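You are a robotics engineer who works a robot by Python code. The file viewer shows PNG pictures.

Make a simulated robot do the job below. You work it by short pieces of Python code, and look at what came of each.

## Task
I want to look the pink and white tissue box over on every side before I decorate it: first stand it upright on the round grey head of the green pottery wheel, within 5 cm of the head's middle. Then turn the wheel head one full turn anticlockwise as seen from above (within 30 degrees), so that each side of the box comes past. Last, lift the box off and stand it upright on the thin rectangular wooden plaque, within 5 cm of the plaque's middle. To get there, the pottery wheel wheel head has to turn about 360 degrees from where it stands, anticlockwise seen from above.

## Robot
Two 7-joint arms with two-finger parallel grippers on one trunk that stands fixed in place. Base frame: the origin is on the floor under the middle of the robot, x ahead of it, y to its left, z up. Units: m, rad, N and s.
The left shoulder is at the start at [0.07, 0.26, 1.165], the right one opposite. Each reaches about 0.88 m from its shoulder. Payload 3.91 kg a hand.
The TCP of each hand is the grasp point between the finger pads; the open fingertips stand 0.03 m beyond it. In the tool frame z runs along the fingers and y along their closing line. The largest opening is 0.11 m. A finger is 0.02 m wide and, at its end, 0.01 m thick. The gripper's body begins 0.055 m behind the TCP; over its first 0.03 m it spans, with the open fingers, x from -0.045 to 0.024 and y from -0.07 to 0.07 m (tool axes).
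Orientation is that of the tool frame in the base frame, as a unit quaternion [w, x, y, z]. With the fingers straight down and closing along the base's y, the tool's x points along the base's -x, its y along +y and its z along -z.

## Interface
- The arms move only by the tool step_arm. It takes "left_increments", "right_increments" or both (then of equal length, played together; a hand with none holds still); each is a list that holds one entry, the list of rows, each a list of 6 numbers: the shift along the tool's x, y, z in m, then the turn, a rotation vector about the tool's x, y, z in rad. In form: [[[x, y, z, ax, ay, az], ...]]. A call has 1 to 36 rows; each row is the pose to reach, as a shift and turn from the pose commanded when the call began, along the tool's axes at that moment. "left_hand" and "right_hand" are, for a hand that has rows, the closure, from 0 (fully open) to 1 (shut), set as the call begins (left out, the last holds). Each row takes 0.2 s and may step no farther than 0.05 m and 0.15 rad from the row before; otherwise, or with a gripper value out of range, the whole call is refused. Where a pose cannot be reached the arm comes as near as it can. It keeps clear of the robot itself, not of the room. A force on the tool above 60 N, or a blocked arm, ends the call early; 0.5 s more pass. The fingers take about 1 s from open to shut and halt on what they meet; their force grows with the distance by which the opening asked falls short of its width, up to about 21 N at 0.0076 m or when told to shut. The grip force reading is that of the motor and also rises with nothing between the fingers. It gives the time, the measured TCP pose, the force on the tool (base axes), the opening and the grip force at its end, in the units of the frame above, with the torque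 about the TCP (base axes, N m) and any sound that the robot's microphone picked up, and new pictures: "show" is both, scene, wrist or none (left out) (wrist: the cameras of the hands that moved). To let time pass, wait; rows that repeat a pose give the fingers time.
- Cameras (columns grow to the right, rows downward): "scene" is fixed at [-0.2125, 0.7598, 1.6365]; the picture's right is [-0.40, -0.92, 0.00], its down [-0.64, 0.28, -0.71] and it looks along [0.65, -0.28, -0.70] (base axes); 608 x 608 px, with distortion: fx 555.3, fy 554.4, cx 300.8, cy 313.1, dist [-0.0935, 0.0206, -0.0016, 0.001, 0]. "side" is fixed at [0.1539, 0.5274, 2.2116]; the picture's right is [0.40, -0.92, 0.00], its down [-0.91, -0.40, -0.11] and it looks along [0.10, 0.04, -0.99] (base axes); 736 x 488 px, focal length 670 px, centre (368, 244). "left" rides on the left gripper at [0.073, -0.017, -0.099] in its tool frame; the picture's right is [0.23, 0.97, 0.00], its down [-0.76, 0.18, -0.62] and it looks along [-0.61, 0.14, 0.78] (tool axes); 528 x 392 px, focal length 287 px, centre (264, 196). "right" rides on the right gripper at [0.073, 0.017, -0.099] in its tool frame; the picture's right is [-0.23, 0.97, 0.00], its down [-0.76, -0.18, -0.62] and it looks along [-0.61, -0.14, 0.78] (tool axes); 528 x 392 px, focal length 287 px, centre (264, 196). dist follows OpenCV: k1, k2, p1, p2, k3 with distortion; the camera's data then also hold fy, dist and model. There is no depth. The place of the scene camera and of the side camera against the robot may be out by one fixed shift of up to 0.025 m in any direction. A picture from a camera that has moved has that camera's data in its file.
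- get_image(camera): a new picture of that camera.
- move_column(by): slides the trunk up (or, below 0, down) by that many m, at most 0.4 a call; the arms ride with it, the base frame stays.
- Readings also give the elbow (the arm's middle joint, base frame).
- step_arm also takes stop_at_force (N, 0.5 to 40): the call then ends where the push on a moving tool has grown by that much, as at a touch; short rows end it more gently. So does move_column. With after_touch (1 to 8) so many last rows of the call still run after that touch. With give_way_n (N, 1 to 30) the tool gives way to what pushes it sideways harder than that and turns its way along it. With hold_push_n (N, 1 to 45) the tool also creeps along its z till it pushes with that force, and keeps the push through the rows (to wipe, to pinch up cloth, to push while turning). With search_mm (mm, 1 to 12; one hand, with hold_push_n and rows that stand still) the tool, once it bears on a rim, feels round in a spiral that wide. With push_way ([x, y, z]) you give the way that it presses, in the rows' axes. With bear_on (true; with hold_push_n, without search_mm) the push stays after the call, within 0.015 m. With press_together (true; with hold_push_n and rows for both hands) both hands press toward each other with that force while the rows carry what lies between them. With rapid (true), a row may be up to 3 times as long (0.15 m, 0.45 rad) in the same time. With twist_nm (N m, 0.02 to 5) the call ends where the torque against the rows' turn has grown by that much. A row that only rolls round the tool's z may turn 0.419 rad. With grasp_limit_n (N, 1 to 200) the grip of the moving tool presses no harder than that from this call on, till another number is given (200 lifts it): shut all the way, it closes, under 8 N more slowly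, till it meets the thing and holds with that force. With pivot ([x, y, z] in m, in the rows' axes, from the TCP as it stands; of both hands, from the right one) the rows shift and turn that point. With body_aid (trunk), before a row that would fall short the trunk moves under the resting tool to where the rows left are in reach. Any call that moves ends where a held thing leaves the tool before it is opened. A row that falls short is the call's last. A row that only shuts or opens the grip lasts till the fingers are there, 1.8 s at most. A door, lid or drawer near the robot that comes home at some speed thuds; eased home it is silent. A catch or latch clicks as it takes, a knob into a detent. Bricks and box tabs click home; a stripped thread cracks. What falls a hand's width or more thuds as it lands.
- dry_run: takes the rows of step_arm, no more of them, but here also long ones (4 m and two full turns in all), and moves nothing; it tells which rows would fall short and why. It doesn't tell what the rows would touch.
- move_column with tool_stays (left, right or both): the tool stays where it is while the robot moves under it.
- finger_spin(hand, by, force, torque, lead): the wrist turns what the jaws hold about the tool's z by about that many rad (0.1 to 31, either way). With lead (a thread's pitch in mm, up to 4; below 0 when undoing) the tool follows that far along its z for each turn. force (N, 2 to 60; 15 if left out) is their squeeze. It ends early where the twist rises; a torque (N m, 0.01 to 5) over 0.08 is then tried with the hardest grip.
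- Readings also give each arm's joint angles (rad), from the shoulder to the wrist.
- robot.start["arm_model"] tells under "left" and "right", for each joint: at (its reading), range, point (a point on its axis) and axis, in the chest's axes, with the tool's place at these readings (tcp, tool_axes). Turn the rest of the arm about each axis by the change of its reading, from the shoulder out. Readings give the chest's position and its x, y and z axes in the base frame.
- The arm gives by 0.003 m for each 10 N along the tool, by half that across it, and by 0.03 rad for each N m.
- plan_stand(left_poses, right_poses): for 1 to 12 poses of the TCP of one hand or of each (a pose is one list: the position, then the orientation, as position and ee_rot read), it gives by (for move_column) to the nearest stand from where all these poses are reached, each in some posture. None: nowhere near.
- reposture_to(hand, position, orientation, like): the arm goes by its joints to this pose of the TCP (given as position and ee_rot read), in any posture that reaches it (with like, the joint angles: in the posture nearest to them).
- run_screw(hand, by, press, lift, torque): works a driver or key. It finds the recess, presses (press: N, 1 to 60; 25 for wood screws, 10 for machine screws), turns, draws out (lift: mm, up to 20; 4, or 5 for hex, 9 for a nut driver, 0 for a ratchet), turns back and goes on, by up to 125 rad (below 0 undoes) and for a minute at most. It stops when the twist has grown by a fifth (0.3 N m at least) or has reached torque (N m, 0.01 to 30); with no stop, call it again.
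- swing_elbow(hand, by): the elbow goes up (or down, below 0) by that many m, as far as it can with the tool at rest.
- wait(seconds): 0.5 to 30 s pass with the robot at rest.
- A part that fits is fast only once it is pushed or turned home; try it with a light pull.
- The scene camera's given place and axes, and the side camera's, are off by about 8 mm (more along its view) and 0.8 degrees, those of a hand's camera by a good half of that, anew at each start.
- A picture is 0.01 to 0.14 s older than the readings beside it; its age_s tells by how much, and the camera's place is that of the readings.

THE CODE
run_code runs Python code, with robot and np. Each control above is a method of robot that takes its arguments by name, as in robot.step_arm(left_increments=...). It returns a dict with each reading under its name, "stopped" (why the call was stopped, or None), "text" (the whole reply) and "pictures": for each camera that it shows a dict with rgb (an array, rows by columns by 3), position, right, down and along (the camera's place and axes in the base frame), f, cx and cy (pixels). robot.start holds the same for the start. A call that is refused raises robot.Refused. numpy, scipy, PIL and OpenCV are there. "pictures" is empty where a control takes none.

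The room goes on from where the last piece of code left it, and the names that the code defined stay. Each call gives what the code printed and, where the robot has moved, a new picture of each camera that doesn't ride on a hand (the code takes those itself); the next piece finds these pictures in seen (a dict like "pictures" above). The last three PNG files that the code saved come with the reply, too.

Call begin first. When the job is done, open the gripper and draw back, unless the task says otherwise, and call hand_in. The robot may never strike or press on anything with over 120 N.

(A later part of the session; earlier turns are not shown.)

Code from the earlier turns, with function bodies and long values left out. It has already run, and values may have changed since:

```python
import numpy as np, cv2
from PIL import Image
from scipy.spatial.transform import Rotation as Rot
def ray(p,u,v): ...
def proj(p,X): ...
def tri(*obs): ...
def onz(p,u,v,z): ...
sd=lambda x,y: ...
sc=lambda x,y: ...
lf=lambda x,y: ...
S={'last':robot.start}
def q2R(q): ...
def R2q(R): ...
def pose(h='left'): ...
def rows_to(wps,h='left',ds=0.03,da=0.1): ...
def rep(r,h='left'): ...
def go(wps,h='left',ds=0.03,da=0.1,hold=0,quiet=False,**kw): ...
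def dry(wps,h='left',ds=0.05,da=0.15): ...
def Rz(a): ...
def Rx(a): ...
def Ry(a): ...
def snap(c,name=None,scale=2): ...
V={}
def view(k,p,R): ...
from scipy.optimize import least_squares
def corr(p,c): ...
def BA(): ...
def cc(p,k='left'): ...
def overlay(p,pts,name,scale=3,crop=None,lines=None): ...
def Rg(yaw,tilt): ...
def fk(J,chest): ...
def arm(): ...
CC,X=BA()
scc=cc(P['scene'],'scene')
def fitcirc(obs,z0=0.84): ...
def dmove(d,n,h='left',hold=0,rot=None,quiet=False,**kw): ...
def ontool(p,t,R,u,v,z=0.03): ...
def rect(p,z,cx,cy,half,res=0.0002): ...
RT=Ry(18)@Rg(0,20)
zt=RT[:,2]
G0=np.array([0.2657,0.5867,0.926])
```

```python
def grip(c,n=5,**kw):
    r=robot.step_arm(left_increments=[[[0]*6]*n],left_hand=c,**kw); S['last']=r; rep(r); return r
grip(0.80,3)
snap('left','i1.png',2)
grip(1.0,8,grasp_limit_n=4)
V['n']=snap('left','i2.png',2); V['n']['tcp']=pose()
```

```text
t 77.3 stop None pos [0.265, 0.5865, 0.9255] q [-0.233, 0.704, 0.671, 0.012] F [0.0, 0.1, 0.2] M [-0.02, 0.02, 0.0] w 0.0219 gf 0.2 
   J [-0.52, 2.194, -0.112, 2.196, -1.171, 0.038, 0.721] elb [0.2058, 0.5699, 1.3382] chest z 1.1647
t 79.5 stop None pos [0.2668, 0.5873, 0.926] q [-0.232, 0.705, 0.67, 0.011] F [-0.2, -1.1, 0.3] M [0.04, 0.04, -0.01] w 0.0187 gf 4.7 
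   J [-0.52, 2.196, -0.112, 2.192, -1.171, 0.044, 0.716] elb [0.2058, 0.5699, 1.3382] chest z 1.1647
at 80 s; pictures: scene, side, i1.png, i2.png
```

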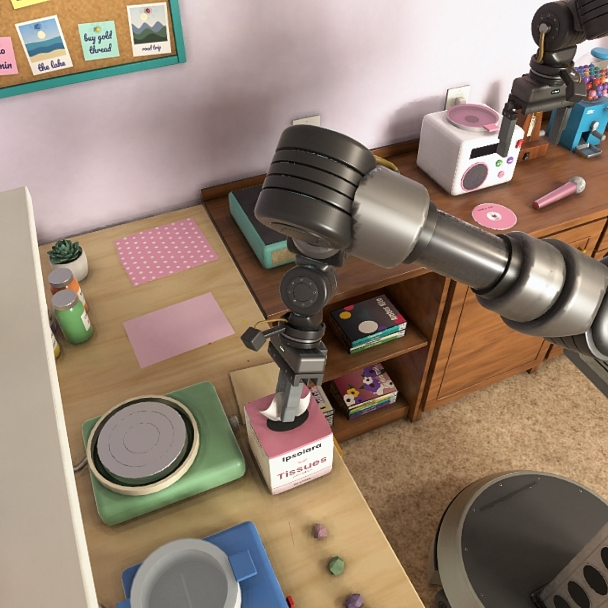

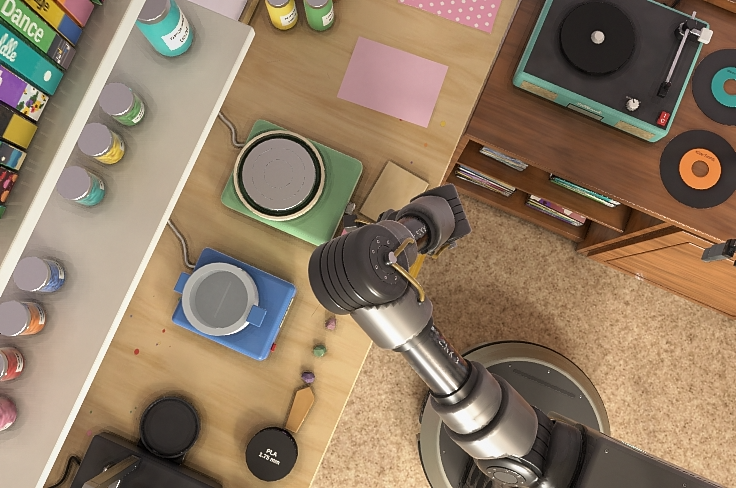

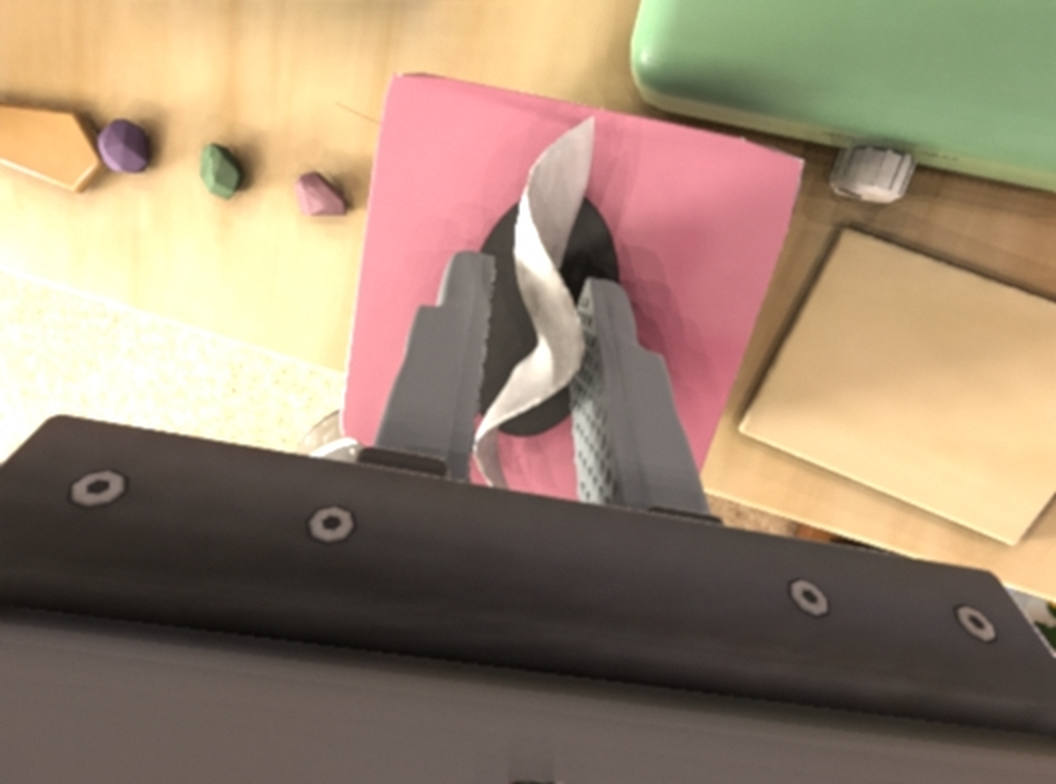

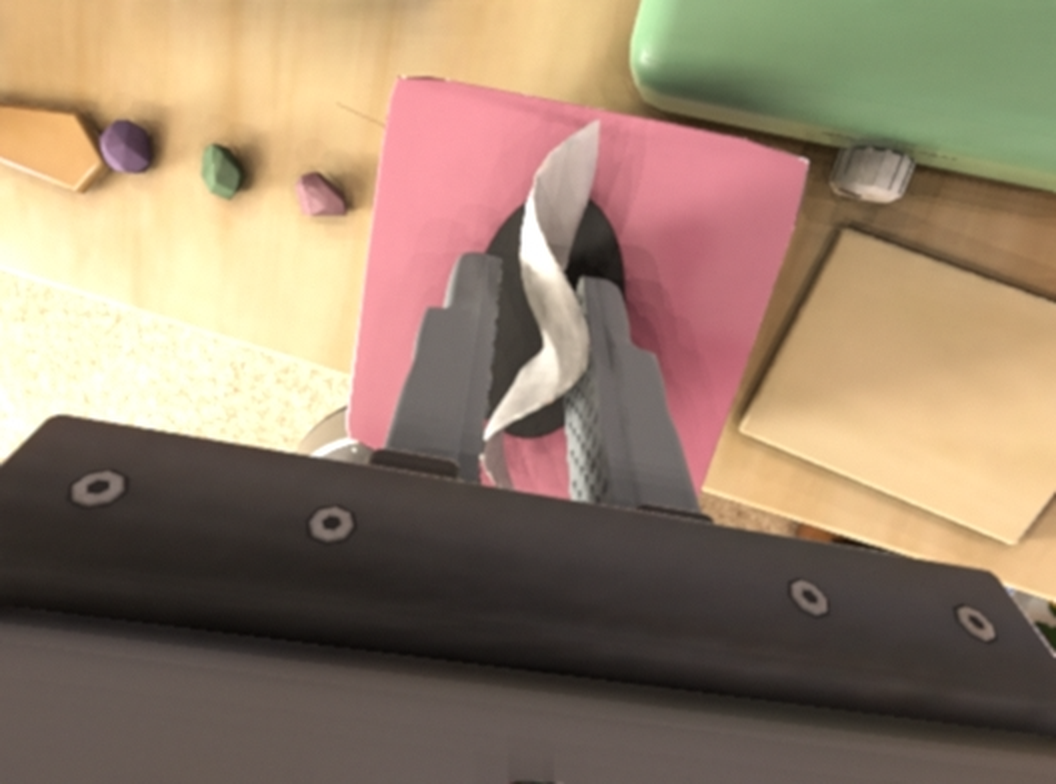

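```python
grip(1.0,6,grasp_limit_n=14)
S['last']=robot.wait(seconds=1); rep(S['last'])
V['o']=snap('left','i1.png',2); V['o']['tcp']=pose()
r=dmove([0,0,0.012],8,hold=1)
S['last']=robot.wait(seconds=2); rep(S['last'])
V['p']=snap('left','i2.png',2); V['p']['tcp']=pose()
```

```text
t 80.8 stop None pos [0.2665, 0.587, 0.9261] q [-0.229, 0.705, 0.671, 0.012] F [-0.8, -0.1, 1.2] M [-0.02, 0.08, 0.02] w 0.0185 gf 12.0 
   J [-0.511, 2.19, -0.115, 2.196, -1.171, 0.042, 0.714] elb [0.2014, 0.5708, 1.3376] chest z 1.1647
t 81.8 stop None pos [0.2665, 0.587, 0.9261] q [-0.229, 0.705, 0.671, 0.012] F [0.2, -0.5, 0.2] M [0.02, 0.09, 0.0] w 0.0185 gf 12.1 
   J [-0.511, 2.19, -0.115, 2.196, -1.171, 0.042, 0.714] elb [0.2014, 0.5708, 1.3376] chest z 1.1647
t 83.7 stop None pos [0.2652, 0.5889, 0.9392] q [-0.229, 0.705, 0.671, 0.012] F [0.1, 0.4, -1.3] M [-0.01, 0.0, 0.02] w 0.018 gf 11.2 
   J [-0.459, 2.201, -0.134, 2.206, -1.185, 0.066, 0.703] elb [0.1933, 0.5687, 1.3499] chest z 1.1647
t 85.7 stop None pos [0.2652, 0.5889, 0.9389] q [-0.228, 0.705, 0.671, 0.012] F [-0.2, -0.5, -1.1] M [0.0, 0.01, -0.02] w 0.018 gf 11.0 
   J [-0.461, 2.201, -0.133, 2.206, -1.185, 0.066, 0.703] elb [0.1933, 0.5687, 1.3499] chest z 1.1647
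at 86 s; pictures: scene, side, i1.png, i2.png
```

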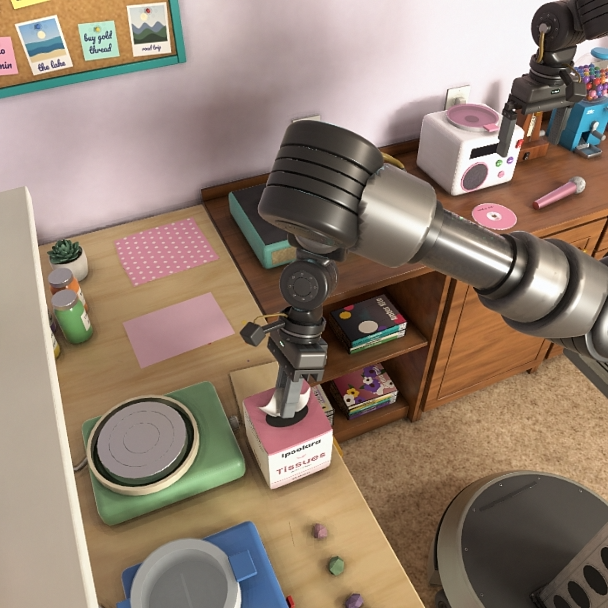

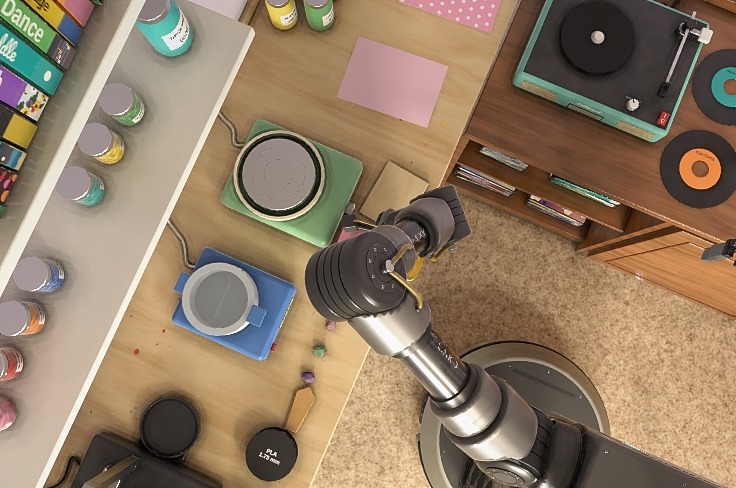

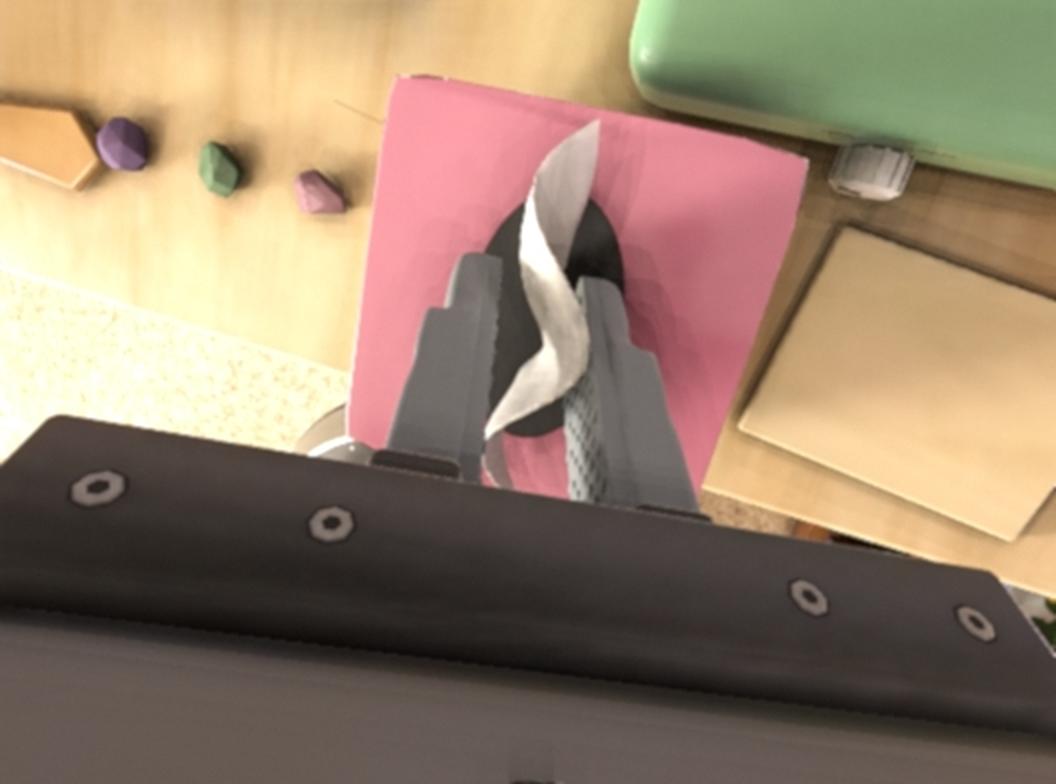

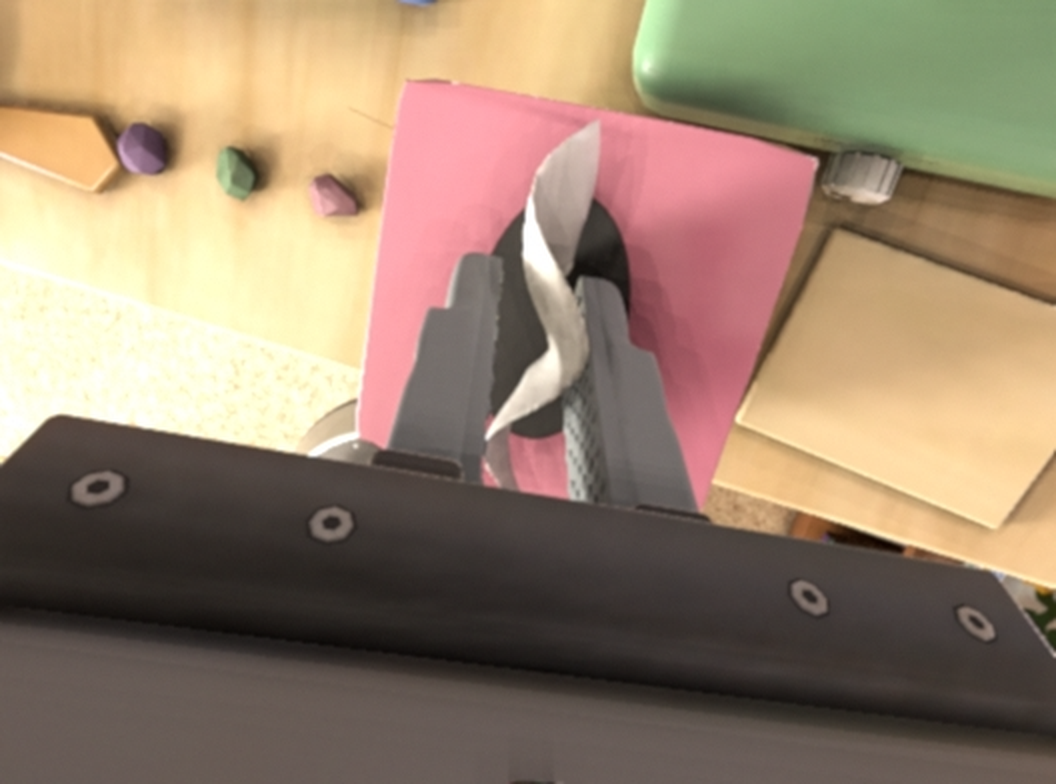

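```python
print('knob',tri((cc(V['d']),735/2,72/2),(cc(V['s']),809/2,160/2),(cc(V['m']),1310/3,258/3)))
r=dmove([-0.006,-0.008,0.02],10,hold=1)
S['last']=robot.wait(seconds=3); rep(S['last'])
V['q']=snap('left','i2.png',2); V['q']['tcp']=pose()
p=snap('scene'); V['sq']=p
Image.fromarray(p['rgb']).crop((200,340,380,520)).resize((1080,1080),Image.LANCZOS).save('scene_c.png')
```

```text
knob (array([0.3506, 0.6599, 0.7874]), array([0.0005, 0.0004, 0.0008]))
t 88.0 stop None pos [0.2589, 0.5798, 0.9571] q [-0.228, 0.705, 0.671, 0.012] F [-0.6, 0.3, -1.8] M [0.04, -0.02, 0.02] w 0.018 gf 10.8 
   J [-0.393, 2.227, -0.145, 2.253, -1.204, 0.103, 0.723] elb [0.1849, 0.5635, 1.3611] chest z 1.1647
t 91.0 stop None pos [0.2591, 0.5801, 0.9574] q [-0.228, 0.705, 0.671, 0.012] F [0.5, -0.8, -1.7] M [-0.03, -0.02, -0.03] w 0.018 gf 11.4 
   J [-0.393, 2.227, -0.145, 2.251, -1.204, 0.103, 0.721] elb [0.1849, 0.5635, 1.3611] chest z 1.1647
at 91 s; pictures: scene, side, i2.png, scene_c.png
```

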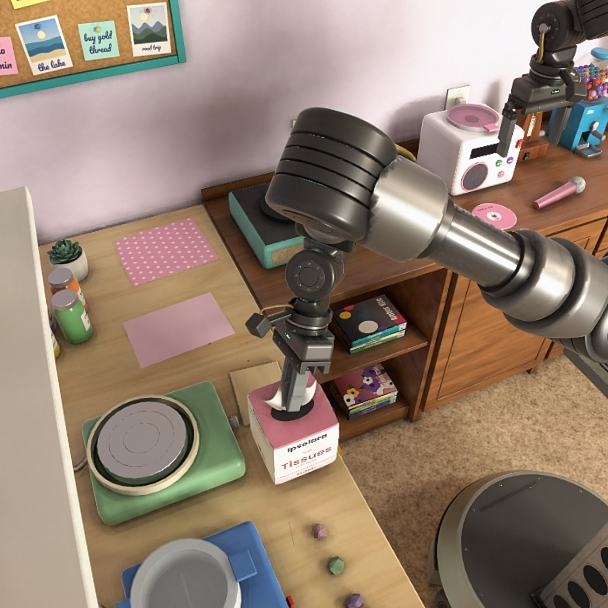

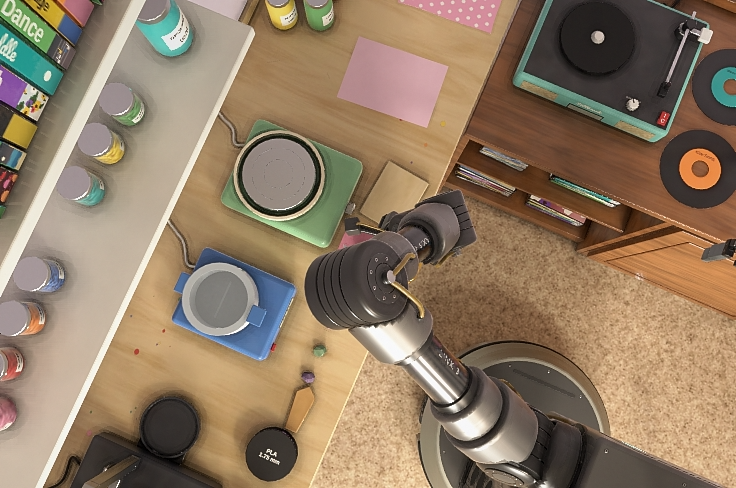

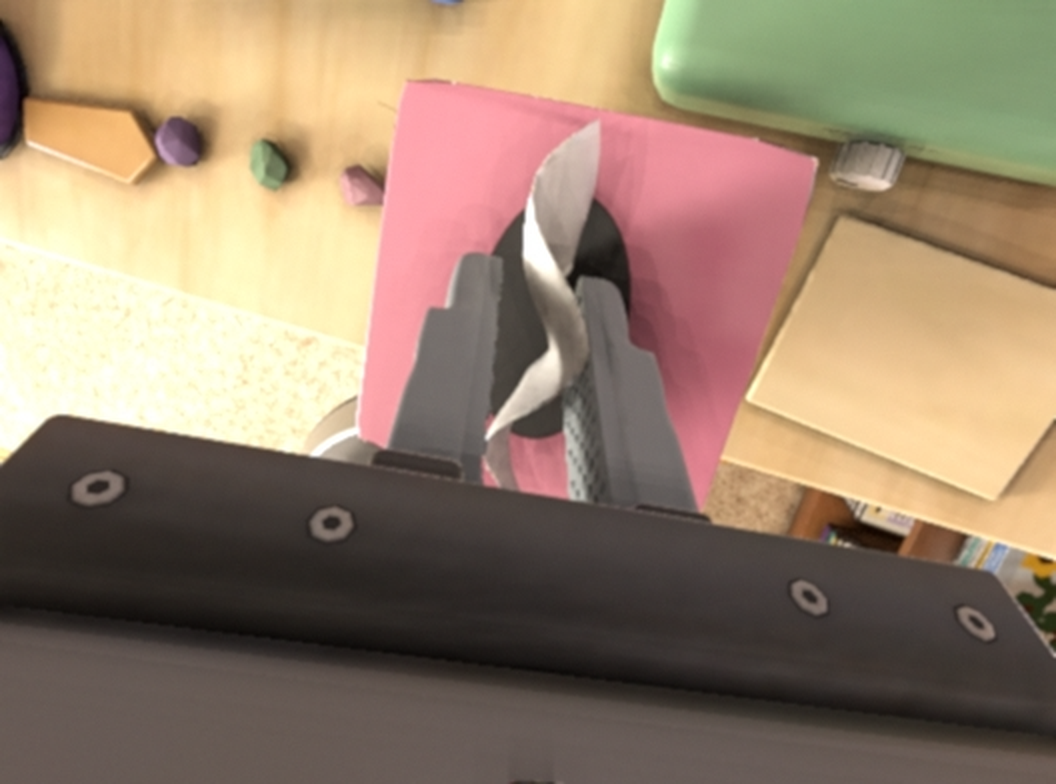

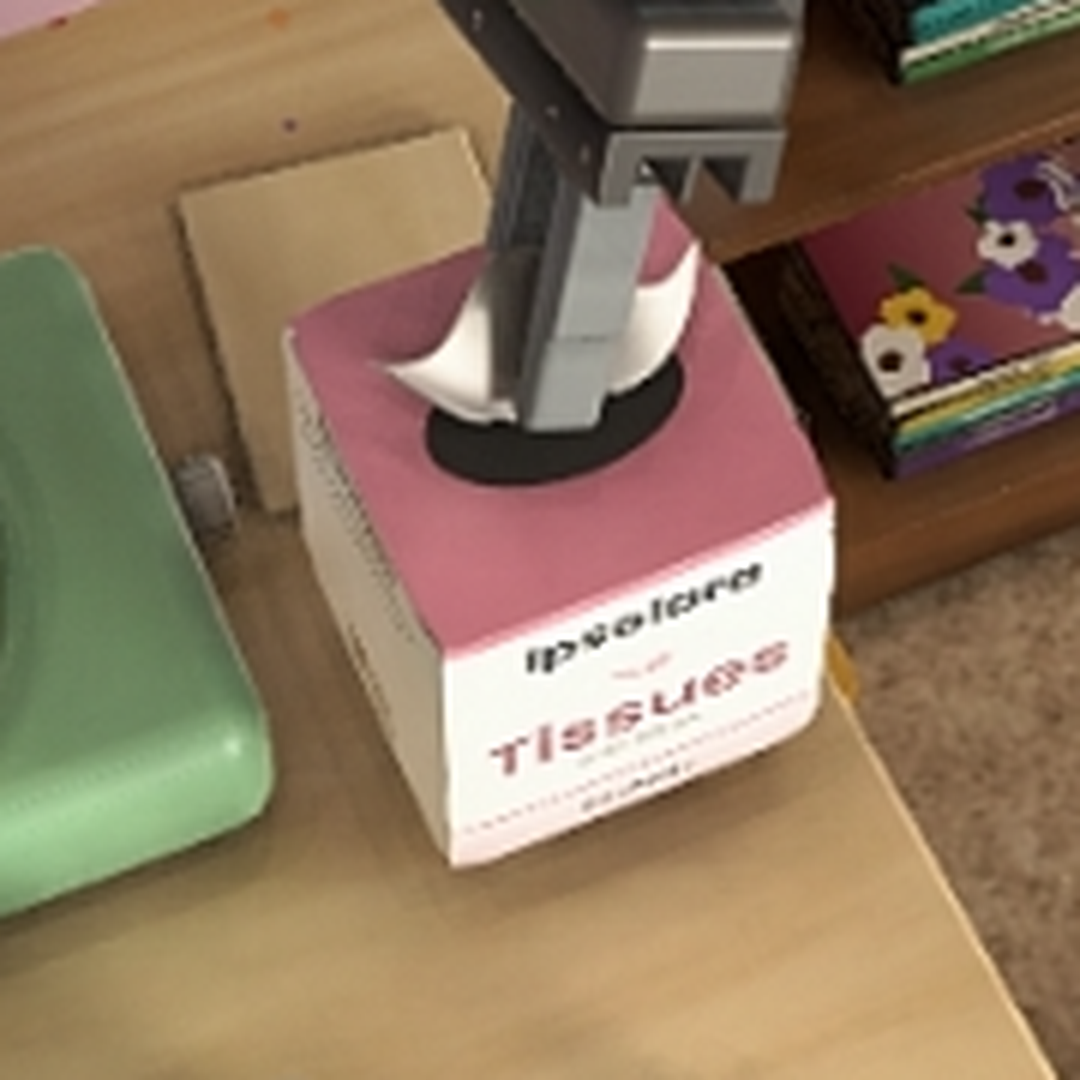

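```python
tipA=tri((cc(V['d']),285,76),(cc(V['c']),286,171),(cc(V['a']),310,151),(cc(V['e']),826/3,224/3))[0]
Cb=np.array([0.251,0.5898,0.7628])   # bottom centre at the start
MOD={n:X[n]-Cb for n in ['T1','T2','T3','T4','B1','B2']}; MOD['A']=tipA-Cb
def fitbox(obs,x0):
    def res(x):
        R=Rot.from_rotvec(x[3:]).as_matrix(); r=[]
        for p,d in obs:
            r.append((proj(p,np.array([x[:3]+R@MOD[n] for n in d]))-np.array(list(d.values()))).ravel())
        return np.concatenate(r)
    s=least_squares(res,x0); print('box bottom centre',s.x[:3],'rotvec deg',np.degrees(s.x[3:]),'rms px',np.sqrt(np.mean(s.fun**2))); return s.x
h2=lambda d,k=2:{n:(x/k,y/k) for n,(x,y) in d.items()}
x=fitbox([(cc(V['q']),h2(dict(T2=(407,80),T3=(818,158),T1=(358,436),A=(599,121)))),
          (scc,{n:(200+x/6,340+y/6) for n,(x,y) in dict(T3=(288,328),T2=(443,660),T1=(833,497),B2=(452,868),B1=(816,722),A=(374,365)).items()})],np.r_[Cb,0,0,0])
xw=fitbox([(cc(V['q']),h2(dict(T2=(407,80),T3=(818,158),T1=(358,436),A=(599,121))))],x)
xm=fitbox([(cc(V['m']),h2(dict(T2=(584,106),T3=(1195,236),A=(878,171)),3))],np.r_[Cb,0,0,0])
t,R=V['q']['tcp']; Rb=Rot.from_rotvec(x[3:]).as_matrix()
BH=(R.T@(x[:3]-t),R.T@Rb); print(BH)
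```

```text
box bottom centre [0.2593 0.5828 0.7954] rotvec deg [-0.5627 -3.287   0.4643] rms px 0.6990958372264886
box bottom centre [0.2585 0.5827 0.7944] rotvec deg [-0.6789 -3.0431  0.4737] rms px 0.604591969617818
box bottom centre [0.2541 0.5866 0.7645] rotvec deg [-2.1884 -0.3475 -0.9232] rms px 3.243169037060329e-14
(array([-0.0498,  0.0497,  0.146 ]), array([[ 0.1249,  0.9371,  0.3259],
       [ 0.9331,  0.0007, -0.3596],
       [-0.3372,  0.349 , -0.8743]]))
at 91 s; pictures: none, as the robot has not moved
```

```python
W=np.array([0.3497,0.8203,0.840])
def handfor(bc,yaw,BH):
    R=Rz(yaw)@BH[1].T; return (np.array(bc)-R@BH[0],R)
def rimpose(phi,lean=45,back=0.0,r=0.075,dz=0):
    R=Rg(phi+90,lean); tip=W+np.array([r*np.cos(np.radians(phi)),r*np.sin(np.radians(phi)),dz])
    return (tip-(0.03+back)*R[:,2],R)
carry=[handfor([0.257,0.585,0.875],0,BH),handfor([0.30,0.70,0.875],-20,BH),handfor([*W[:2],0.870],-35,BH),handfor(W,-35,BH)]
print([c[0] for c in carry])
dry(carry)
dry(carry[:2]+[rimpose(-130,back=0.05)]+[rimpose(a) for a in range(-130,-29,10)]+[rimpose(-30,back=0.05)],ds=0.1,da=0.3)
```

```text
[array([0.266 , 0.5807, 1.0367]), array([0.307 , 0.6928, 1.0367]), array([0.3546, 0.8116, 1.0317]), array([0.3546, 0.8116, 1.0017])]
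every row is in reach
left hand would fall short: row 11, 16, 17, 18 (row 11: joint 5 at its end (1 is at the shoulder); short by 0.012 m and 0.122 rad; another posture of the arm reaches the last pose; with body_aid the robot looks for a place from which the rows are in reach)
at 91 s; pictures: scene, side
```

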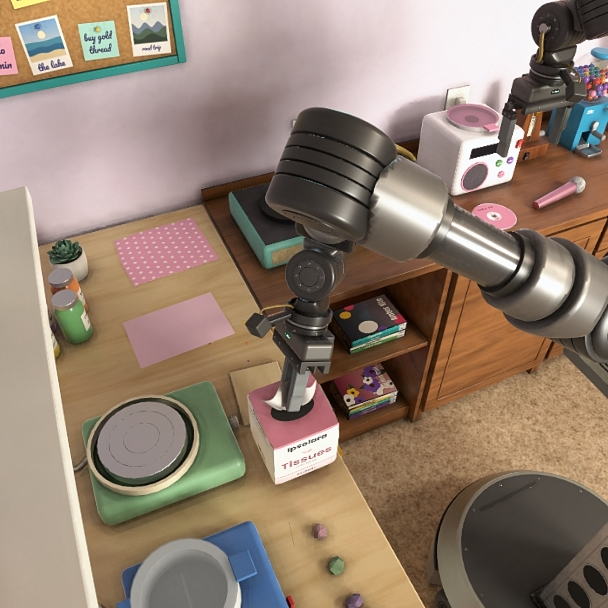

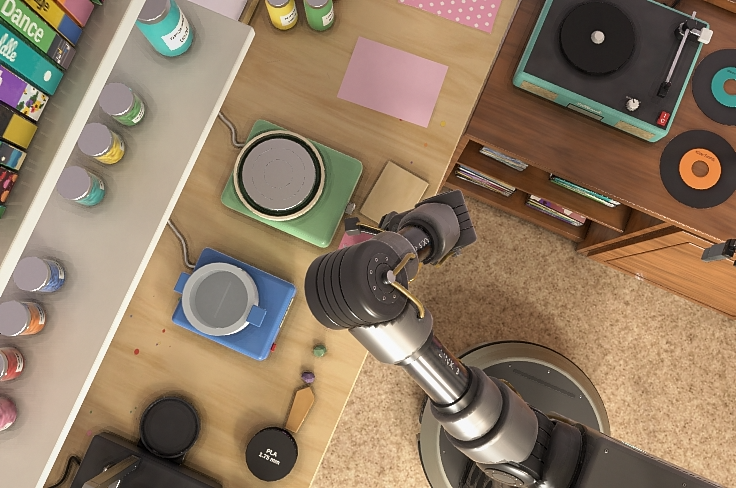

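```python
go([carry[0]],ds=0.008,da=0.03)
go([carry[1]],ds=0.01,da=0.04,hold=1)
print(arm())
snap('left','i2.png',2)
```

```text
t 93.5 stop None pos [0.2661, 0.5796, 1.0379] q [-0.254, 0.706, 0.661, -0.001] F [-0.1, -0.4, -1.4] M [0.01, 0.01, -0.02] w 0.0179 gf 10.9 
   J [-0.264, 2.368, -0.131, 2.218, -1.286, 0.326, 0.611] elb [0.1694, 0.5279, 1.4158] chest z 1.1647
t 96.6 stop None pos [0.3072, 0.693, 1.0339] q [-0.249, 0.812, 0.527, 0.04] F [-0.3, 0.0, -1.1] M [-0.02, -0.05, 0.0] w 0.0179 gf 11.7 
   J [-0.255, 2.285, -0.279, 1.871, -1.204, 0.15, -0.054] elb [0.1573, 0.5554, 1.3911] chest z 1.1647
[[0.0709 0.1871 1.1648]
 [0.0709 0.2595 1.1648]
 [0.0896 0.3452 1.2368]
 [0.1607 0.5509 1.391 ]
 [0.3568 0.5631 1.2639]
 [0.3462 0.6072 1.2009]
 [0.3353 0.6319 1.153 ]
 [0.3087 0.6923 1.0352]]
at 97 s; pictures: scene, side, i2.png
```

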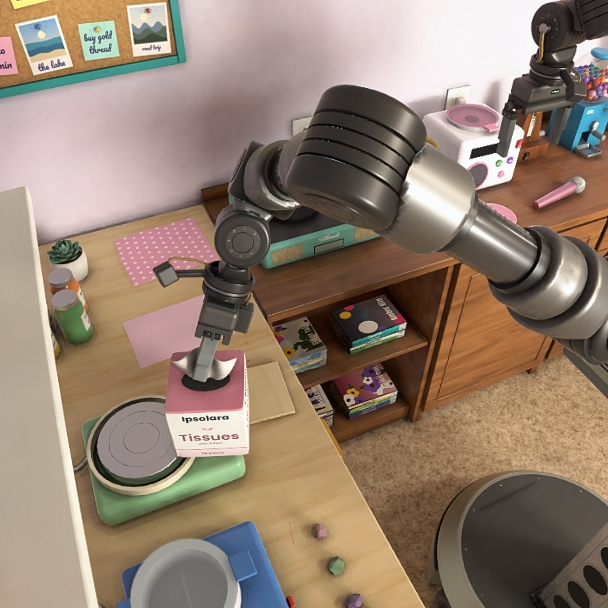

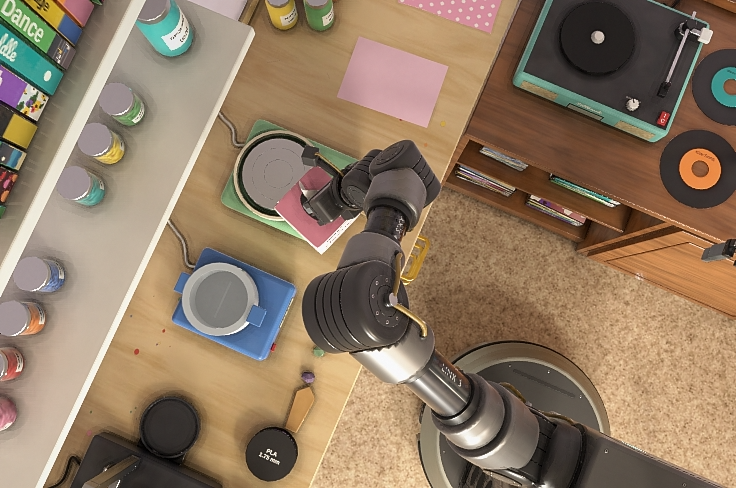

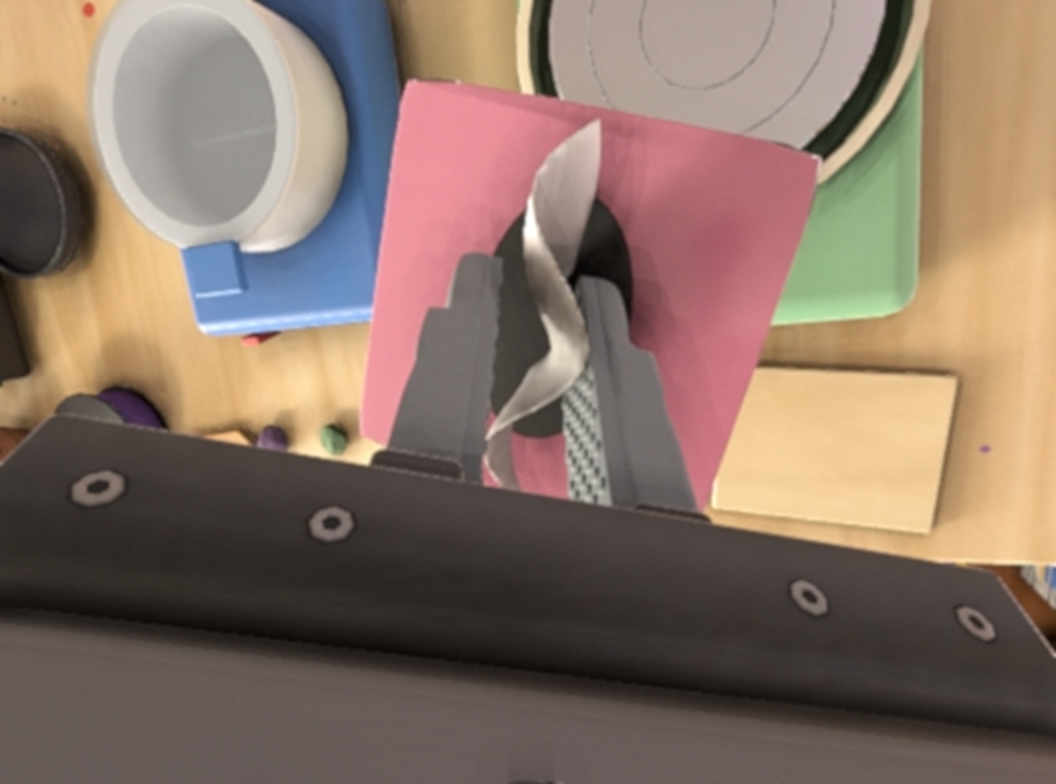

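```python
go([carry[2],handfor([*W[:2],0.860],-35,BH)],ds=0.008,da=0.03,hold=2)
S['last']=robot.wait(seconds=0.5); rep(S['last'])
print(arm())
V['r']=snap('left','i2.png',2); V['r']['tcp']=pose()
p=snap('scene'); V['sr']=p
Image.fromarray(p['rgb']).crop((60,320,240,520)).resize((1080,1200),Image.LANCZOS).save('scene_c.png')
```

```text
t 100.8 stop None pos [0.3543, 0.8124, 1.0214] q [-0.238, 0.873, 0.42, 0.069] F [-0.8, 0.4, -0.6] M [-0.03, 0.01, -0.01] w 0.0179 gf 11.8 
   J [-0.431, 2.201, -0.314, 1.386, -0.979, 0.213, -0.606] elb [0.1851, 0.5714, 1.3488] chest z 1.1647
t 101.3 stop None pos [0.3543, 0.8124, 1.0213] q [-0.238, 0.873, 0.42, 0.069] F [0.3, 1.0, -0.8] M [-0.03, 0.01, 0.01] w 0.0179 gf 11.0 
   J [-0.431, 2.201, -0.314, 1.386, -0.981, 0.213, -0.606] elb [0.1851, 0.5714, 1.3488] chest z 1.1647
[[0.071  0.1873 1.1648]
 [0.071  0.2597 1.1648]
 [0.0989 0.3514 1.2256]
 [0.1878 0.571  1.3482]
 [0.3747 0.6705 1.2486]
 [0.3701 0.7207 1.1896]
 [0.3657 0.7467 1.1414]
 [0.355  0.8105 1.0229]]
at 101 s; pictures: scene, side, i2.png, scene_c.png
```

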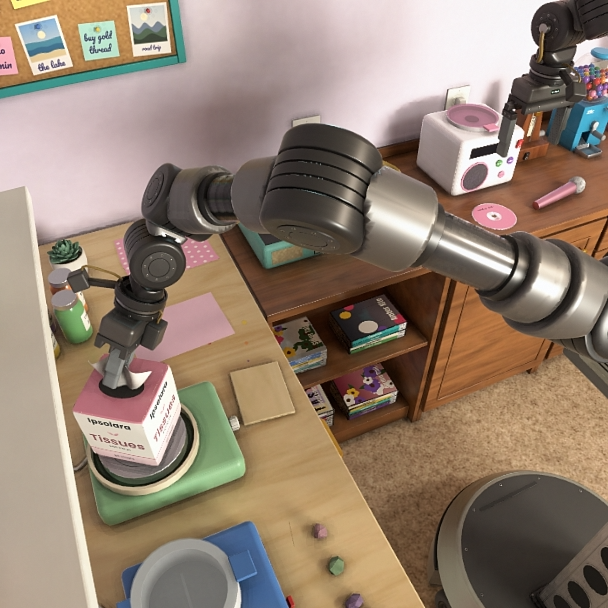

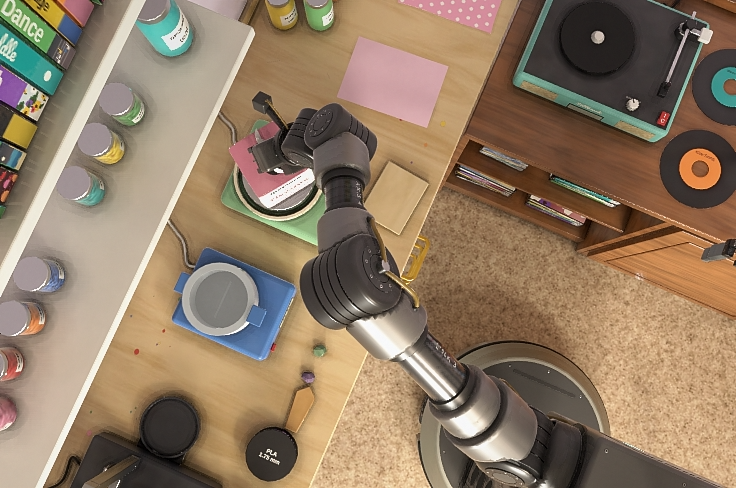

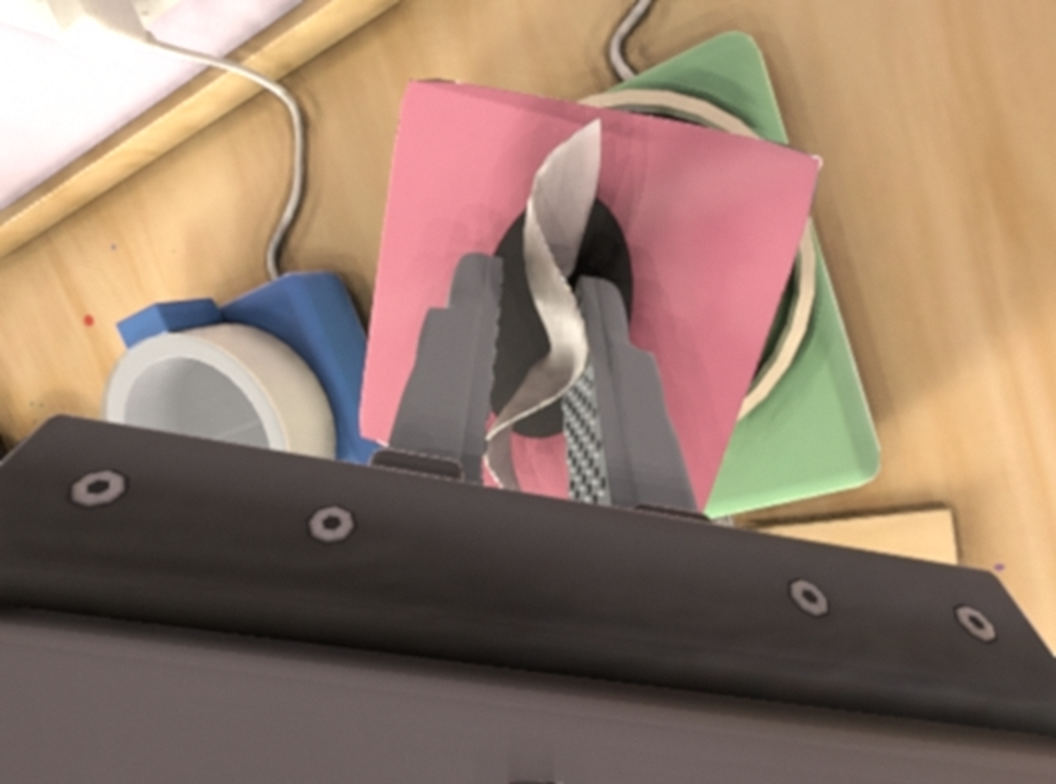

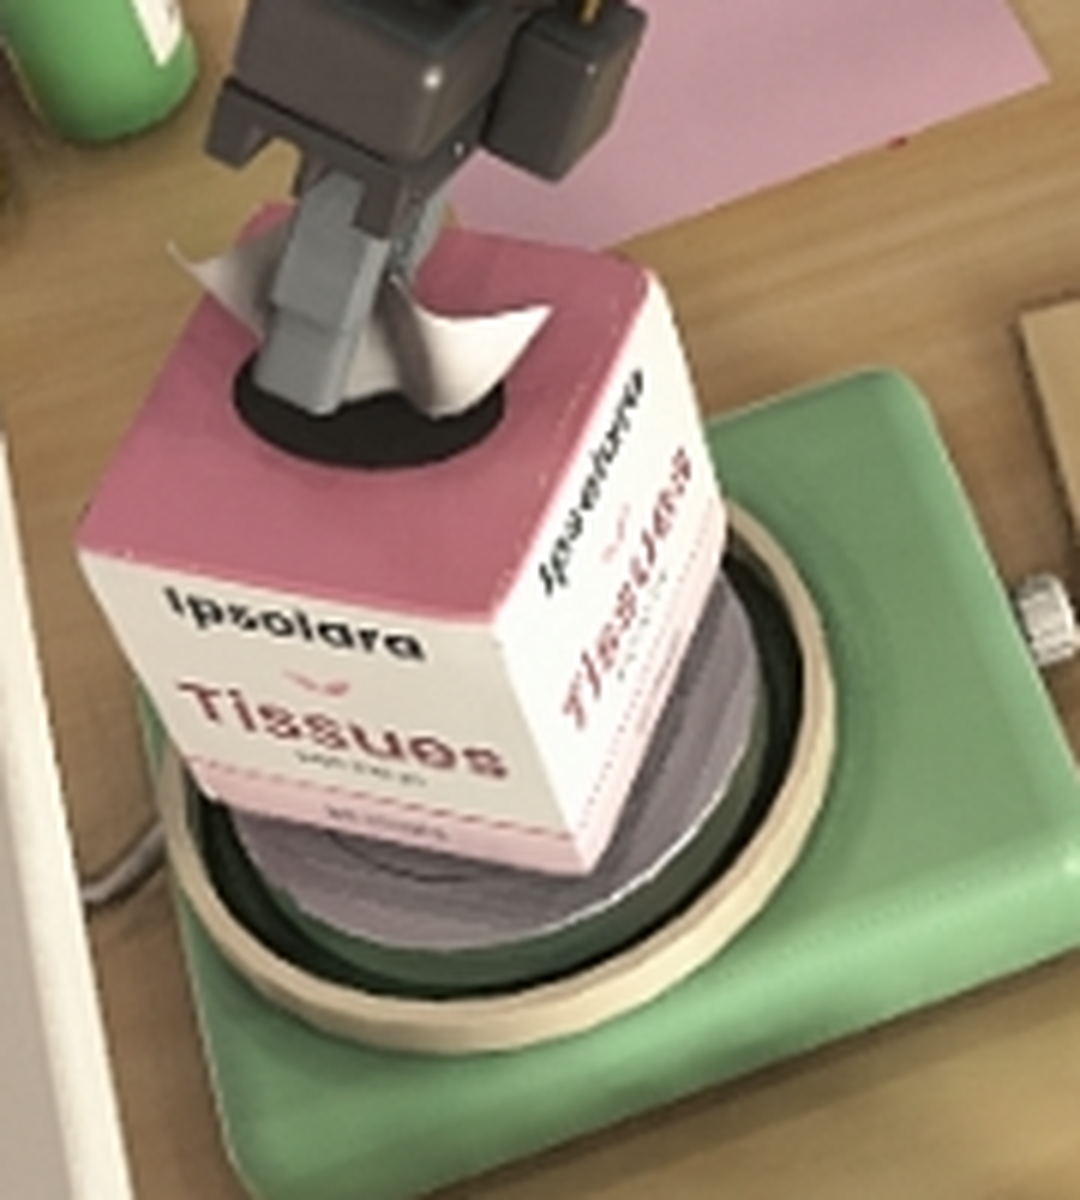

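```python
MOD['B4']=MOD['T4']*[1,1,0]; MOD['B3']=MOD['T3']*[1,1,0]
x=fitbox([(cc(V['r']),h2(dict(T2=(411,81),T3=(822,157),T1=(362,436),A=(599,121)))),
          (scc,{n:(60+x/6,320+y/6) for n,(x,y) in dict(T2=(76,548),T1=(495,622),T4=(650,268),B1=(590,876),B2=(208,798),A=(168,242)).items()})],np.r_[W,0,0,-0.6])
Rb=Rot.from_rotvec(x[3:]).as_matrix(); print('up',Rb[:,2])
go([handfor([*W[:2],0.850],-35,BH)],ds=0.004)
r=dmove([0,0,-0.02],14,stop_at_force=2.5)
S['last']=robot.wait(seconds=1); rep(S['last'])
V['t']=snap('left','i2.png',2); V['t']['tcp']=pose()
p=snap('scene'); V['st']=p
Image.fromarray(p['rgb']).crop((60,320,240,520)).resize((1080,1200),Image.LANCZOS).save('scene_c.png')
```

```text
box bottom centre [0.3525 0.8187 0.8583] rotvec deg [ -0.238   -0.7668 -34.6642] rms px 0.8107846401795553
up [-0.0114  0.0078  0.9999]
t 102.8 stop None pos [0.355, 0.81, 1.0148] q [-0.239, 0.874, 0.417, 0.073] F [-0.6, 0.0, -1.2] M [-0.01, -0.01, -0.01] w 0.0179 gf 11.3 
   J [-0.429, 2.192, -0.314, 1.407, -0.97, 0.183, -0.595] elb [0.1852, 0.5741, 1.3457] chest z 1.1647
t 105.1 stop stopped in row 9 (left hand): the force on the tool changed by as much as was asked; the commanded pose now lies on the row's line, as far along as the tool got pos [0.3549, 0.8095, 1.0056] q [-0.239, 0.874, 0.417, 0.073] F [0.4, 0.2, -1.0] M [-0.02, 0.04, 0.0] w 0.0179 gf 11.0 
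   J [-0.447, 2.18, -0.305, 1.41, -0.962, 0.169, -0.586] elb [0.1865, 0.5765, 1.3394] chest z 1.1646
t 106.1 stop None pos [0.355, 0.81, 1.0056] q [-0.239, 0.874, 0.417, 0.073] F [-0.8, 0.3, -1.4] M [-0.02, -0.03, -0.01] w 0.0179 gf 11.5 
   J [-0.447, 2.18, -0.305, 1.408, -0.96, 0.169, -0.588] elb [0.1865, 0.5765, 1.3394] chest z 1.1647
at 106 s; pictures: scene, side, i2.png, scene_c.png
```

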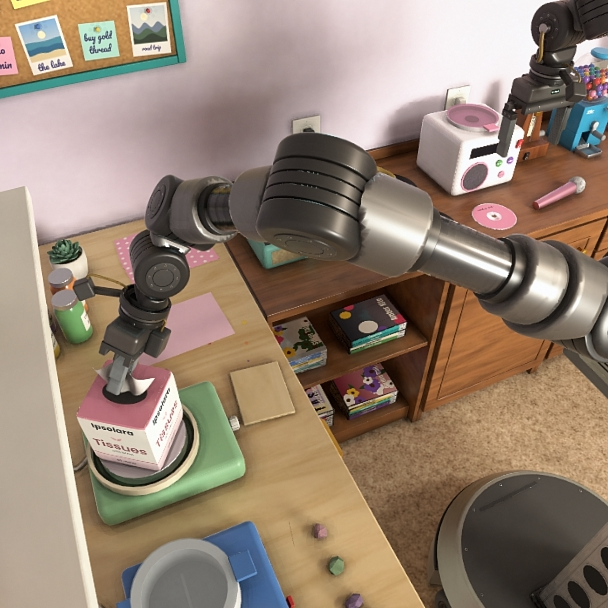

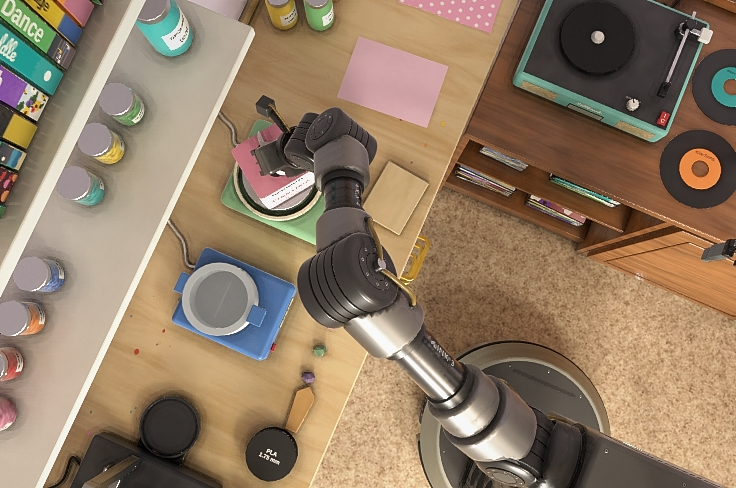

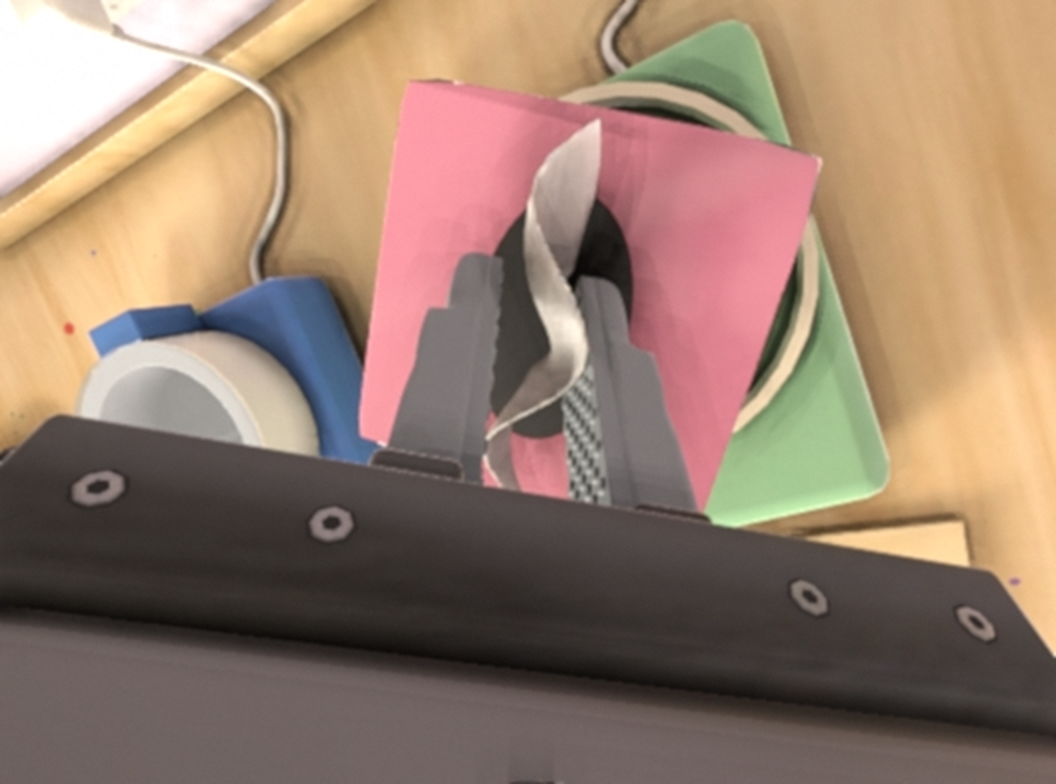

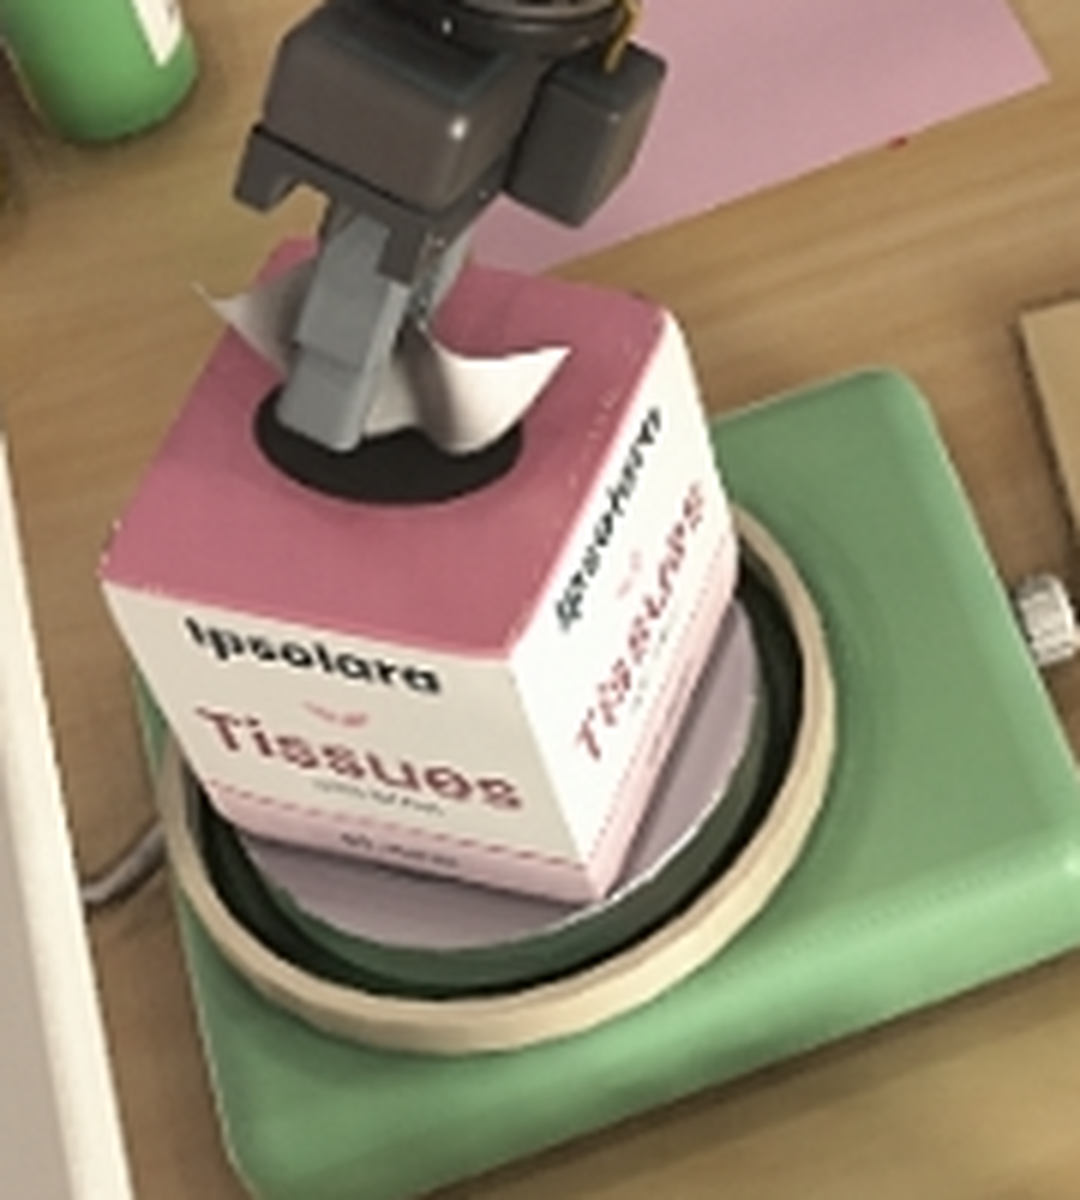

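```python
dmove([-0.0025,0.0025,0.002],3,hold=1)
r=dmove([0,0,-0.008],12,stop_at_force=3)
S['last']=robot.wait(seconds=1.5); rep(S['last'])
for i in range(3):
    if S['last']['left_force'][2]>-0.3: break
    dmove([0,0,-0.0008],2,hold=1,quiet=True); S['last']=robot.wait(seconds=1.5); rep(S['last'])
GW=pose(); print(GW)
```

```text
t 106.9 stop None pos [0.3528, 0.8129, 1.0076] q [-0.239, 0.874, 0.416, 0.073] F [0.4, -0.4, -1.8] M [-0.01, -0.01, 0.0] w 0.0179 gf 10.9 
   J [-0.436, 2.178, -0.316, 1.405, -0.96, 0.171, -0.597] elb [0.1843, 0.5777, 1.3414] chest z 1.1647
t 108.4 stop stopped in row 5 (left hand): the force on the tool changed by as much as was asked; the commanded pose now lies on the row's line, as far along as the tool got pos [0.3526, 0.8126, 1.0065] q [-0.239, 0.874, 0.417, 0.073] F [-0.9, 0.0, -1.3] M [0.0, -0.04, 0.04] w 0.0179 gf 10.7 
   J [-0.443, 2.176, -0.312, 1.403, -0.958, 0.171, -0.595] elb [0.1846, 0.5767, 1.3413] chest z 1.1646
t 109.9 stop None pos [0.3527, 0.8126, 1.0066] q [-0.239, 0.874, 0.417, 0.073] F [0.0, 0.3, -2.1] M [-0.03, 0.01, -0.01] w 0.0179 gf 11.2 
   J [-0.443, 2.176, -0.312, 1.403, -0.958, 0.171, -0.595] elb [0.1846, 0.5767, 1.3413] chest z 1.1647
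t 112.1 stop None pos [0.3529, 0.8116, 1.005] q [-0.24, 0.874, 0.416, 0.073] F [0.6, -0.7, 1.3] M [0.01, 0.05, -0.02] w 0.0179 gf 10.8 
   J [-0.443, 2.176, -0.312, 1.407, -0.958, 0.168, -0.593] elb [0.1861, 0.5798, 1.3421] chest z 1.1647
(array([0.3529, 0.8116, 1.005 ]), array([[ 0.6432,  0.7623, -0.0721],
       [ 0.6922, -0.5386,  0.4803],
       [ 0.3273, -0.3588, -0.8741]]))
at 112 s; pictures: scene, side
```

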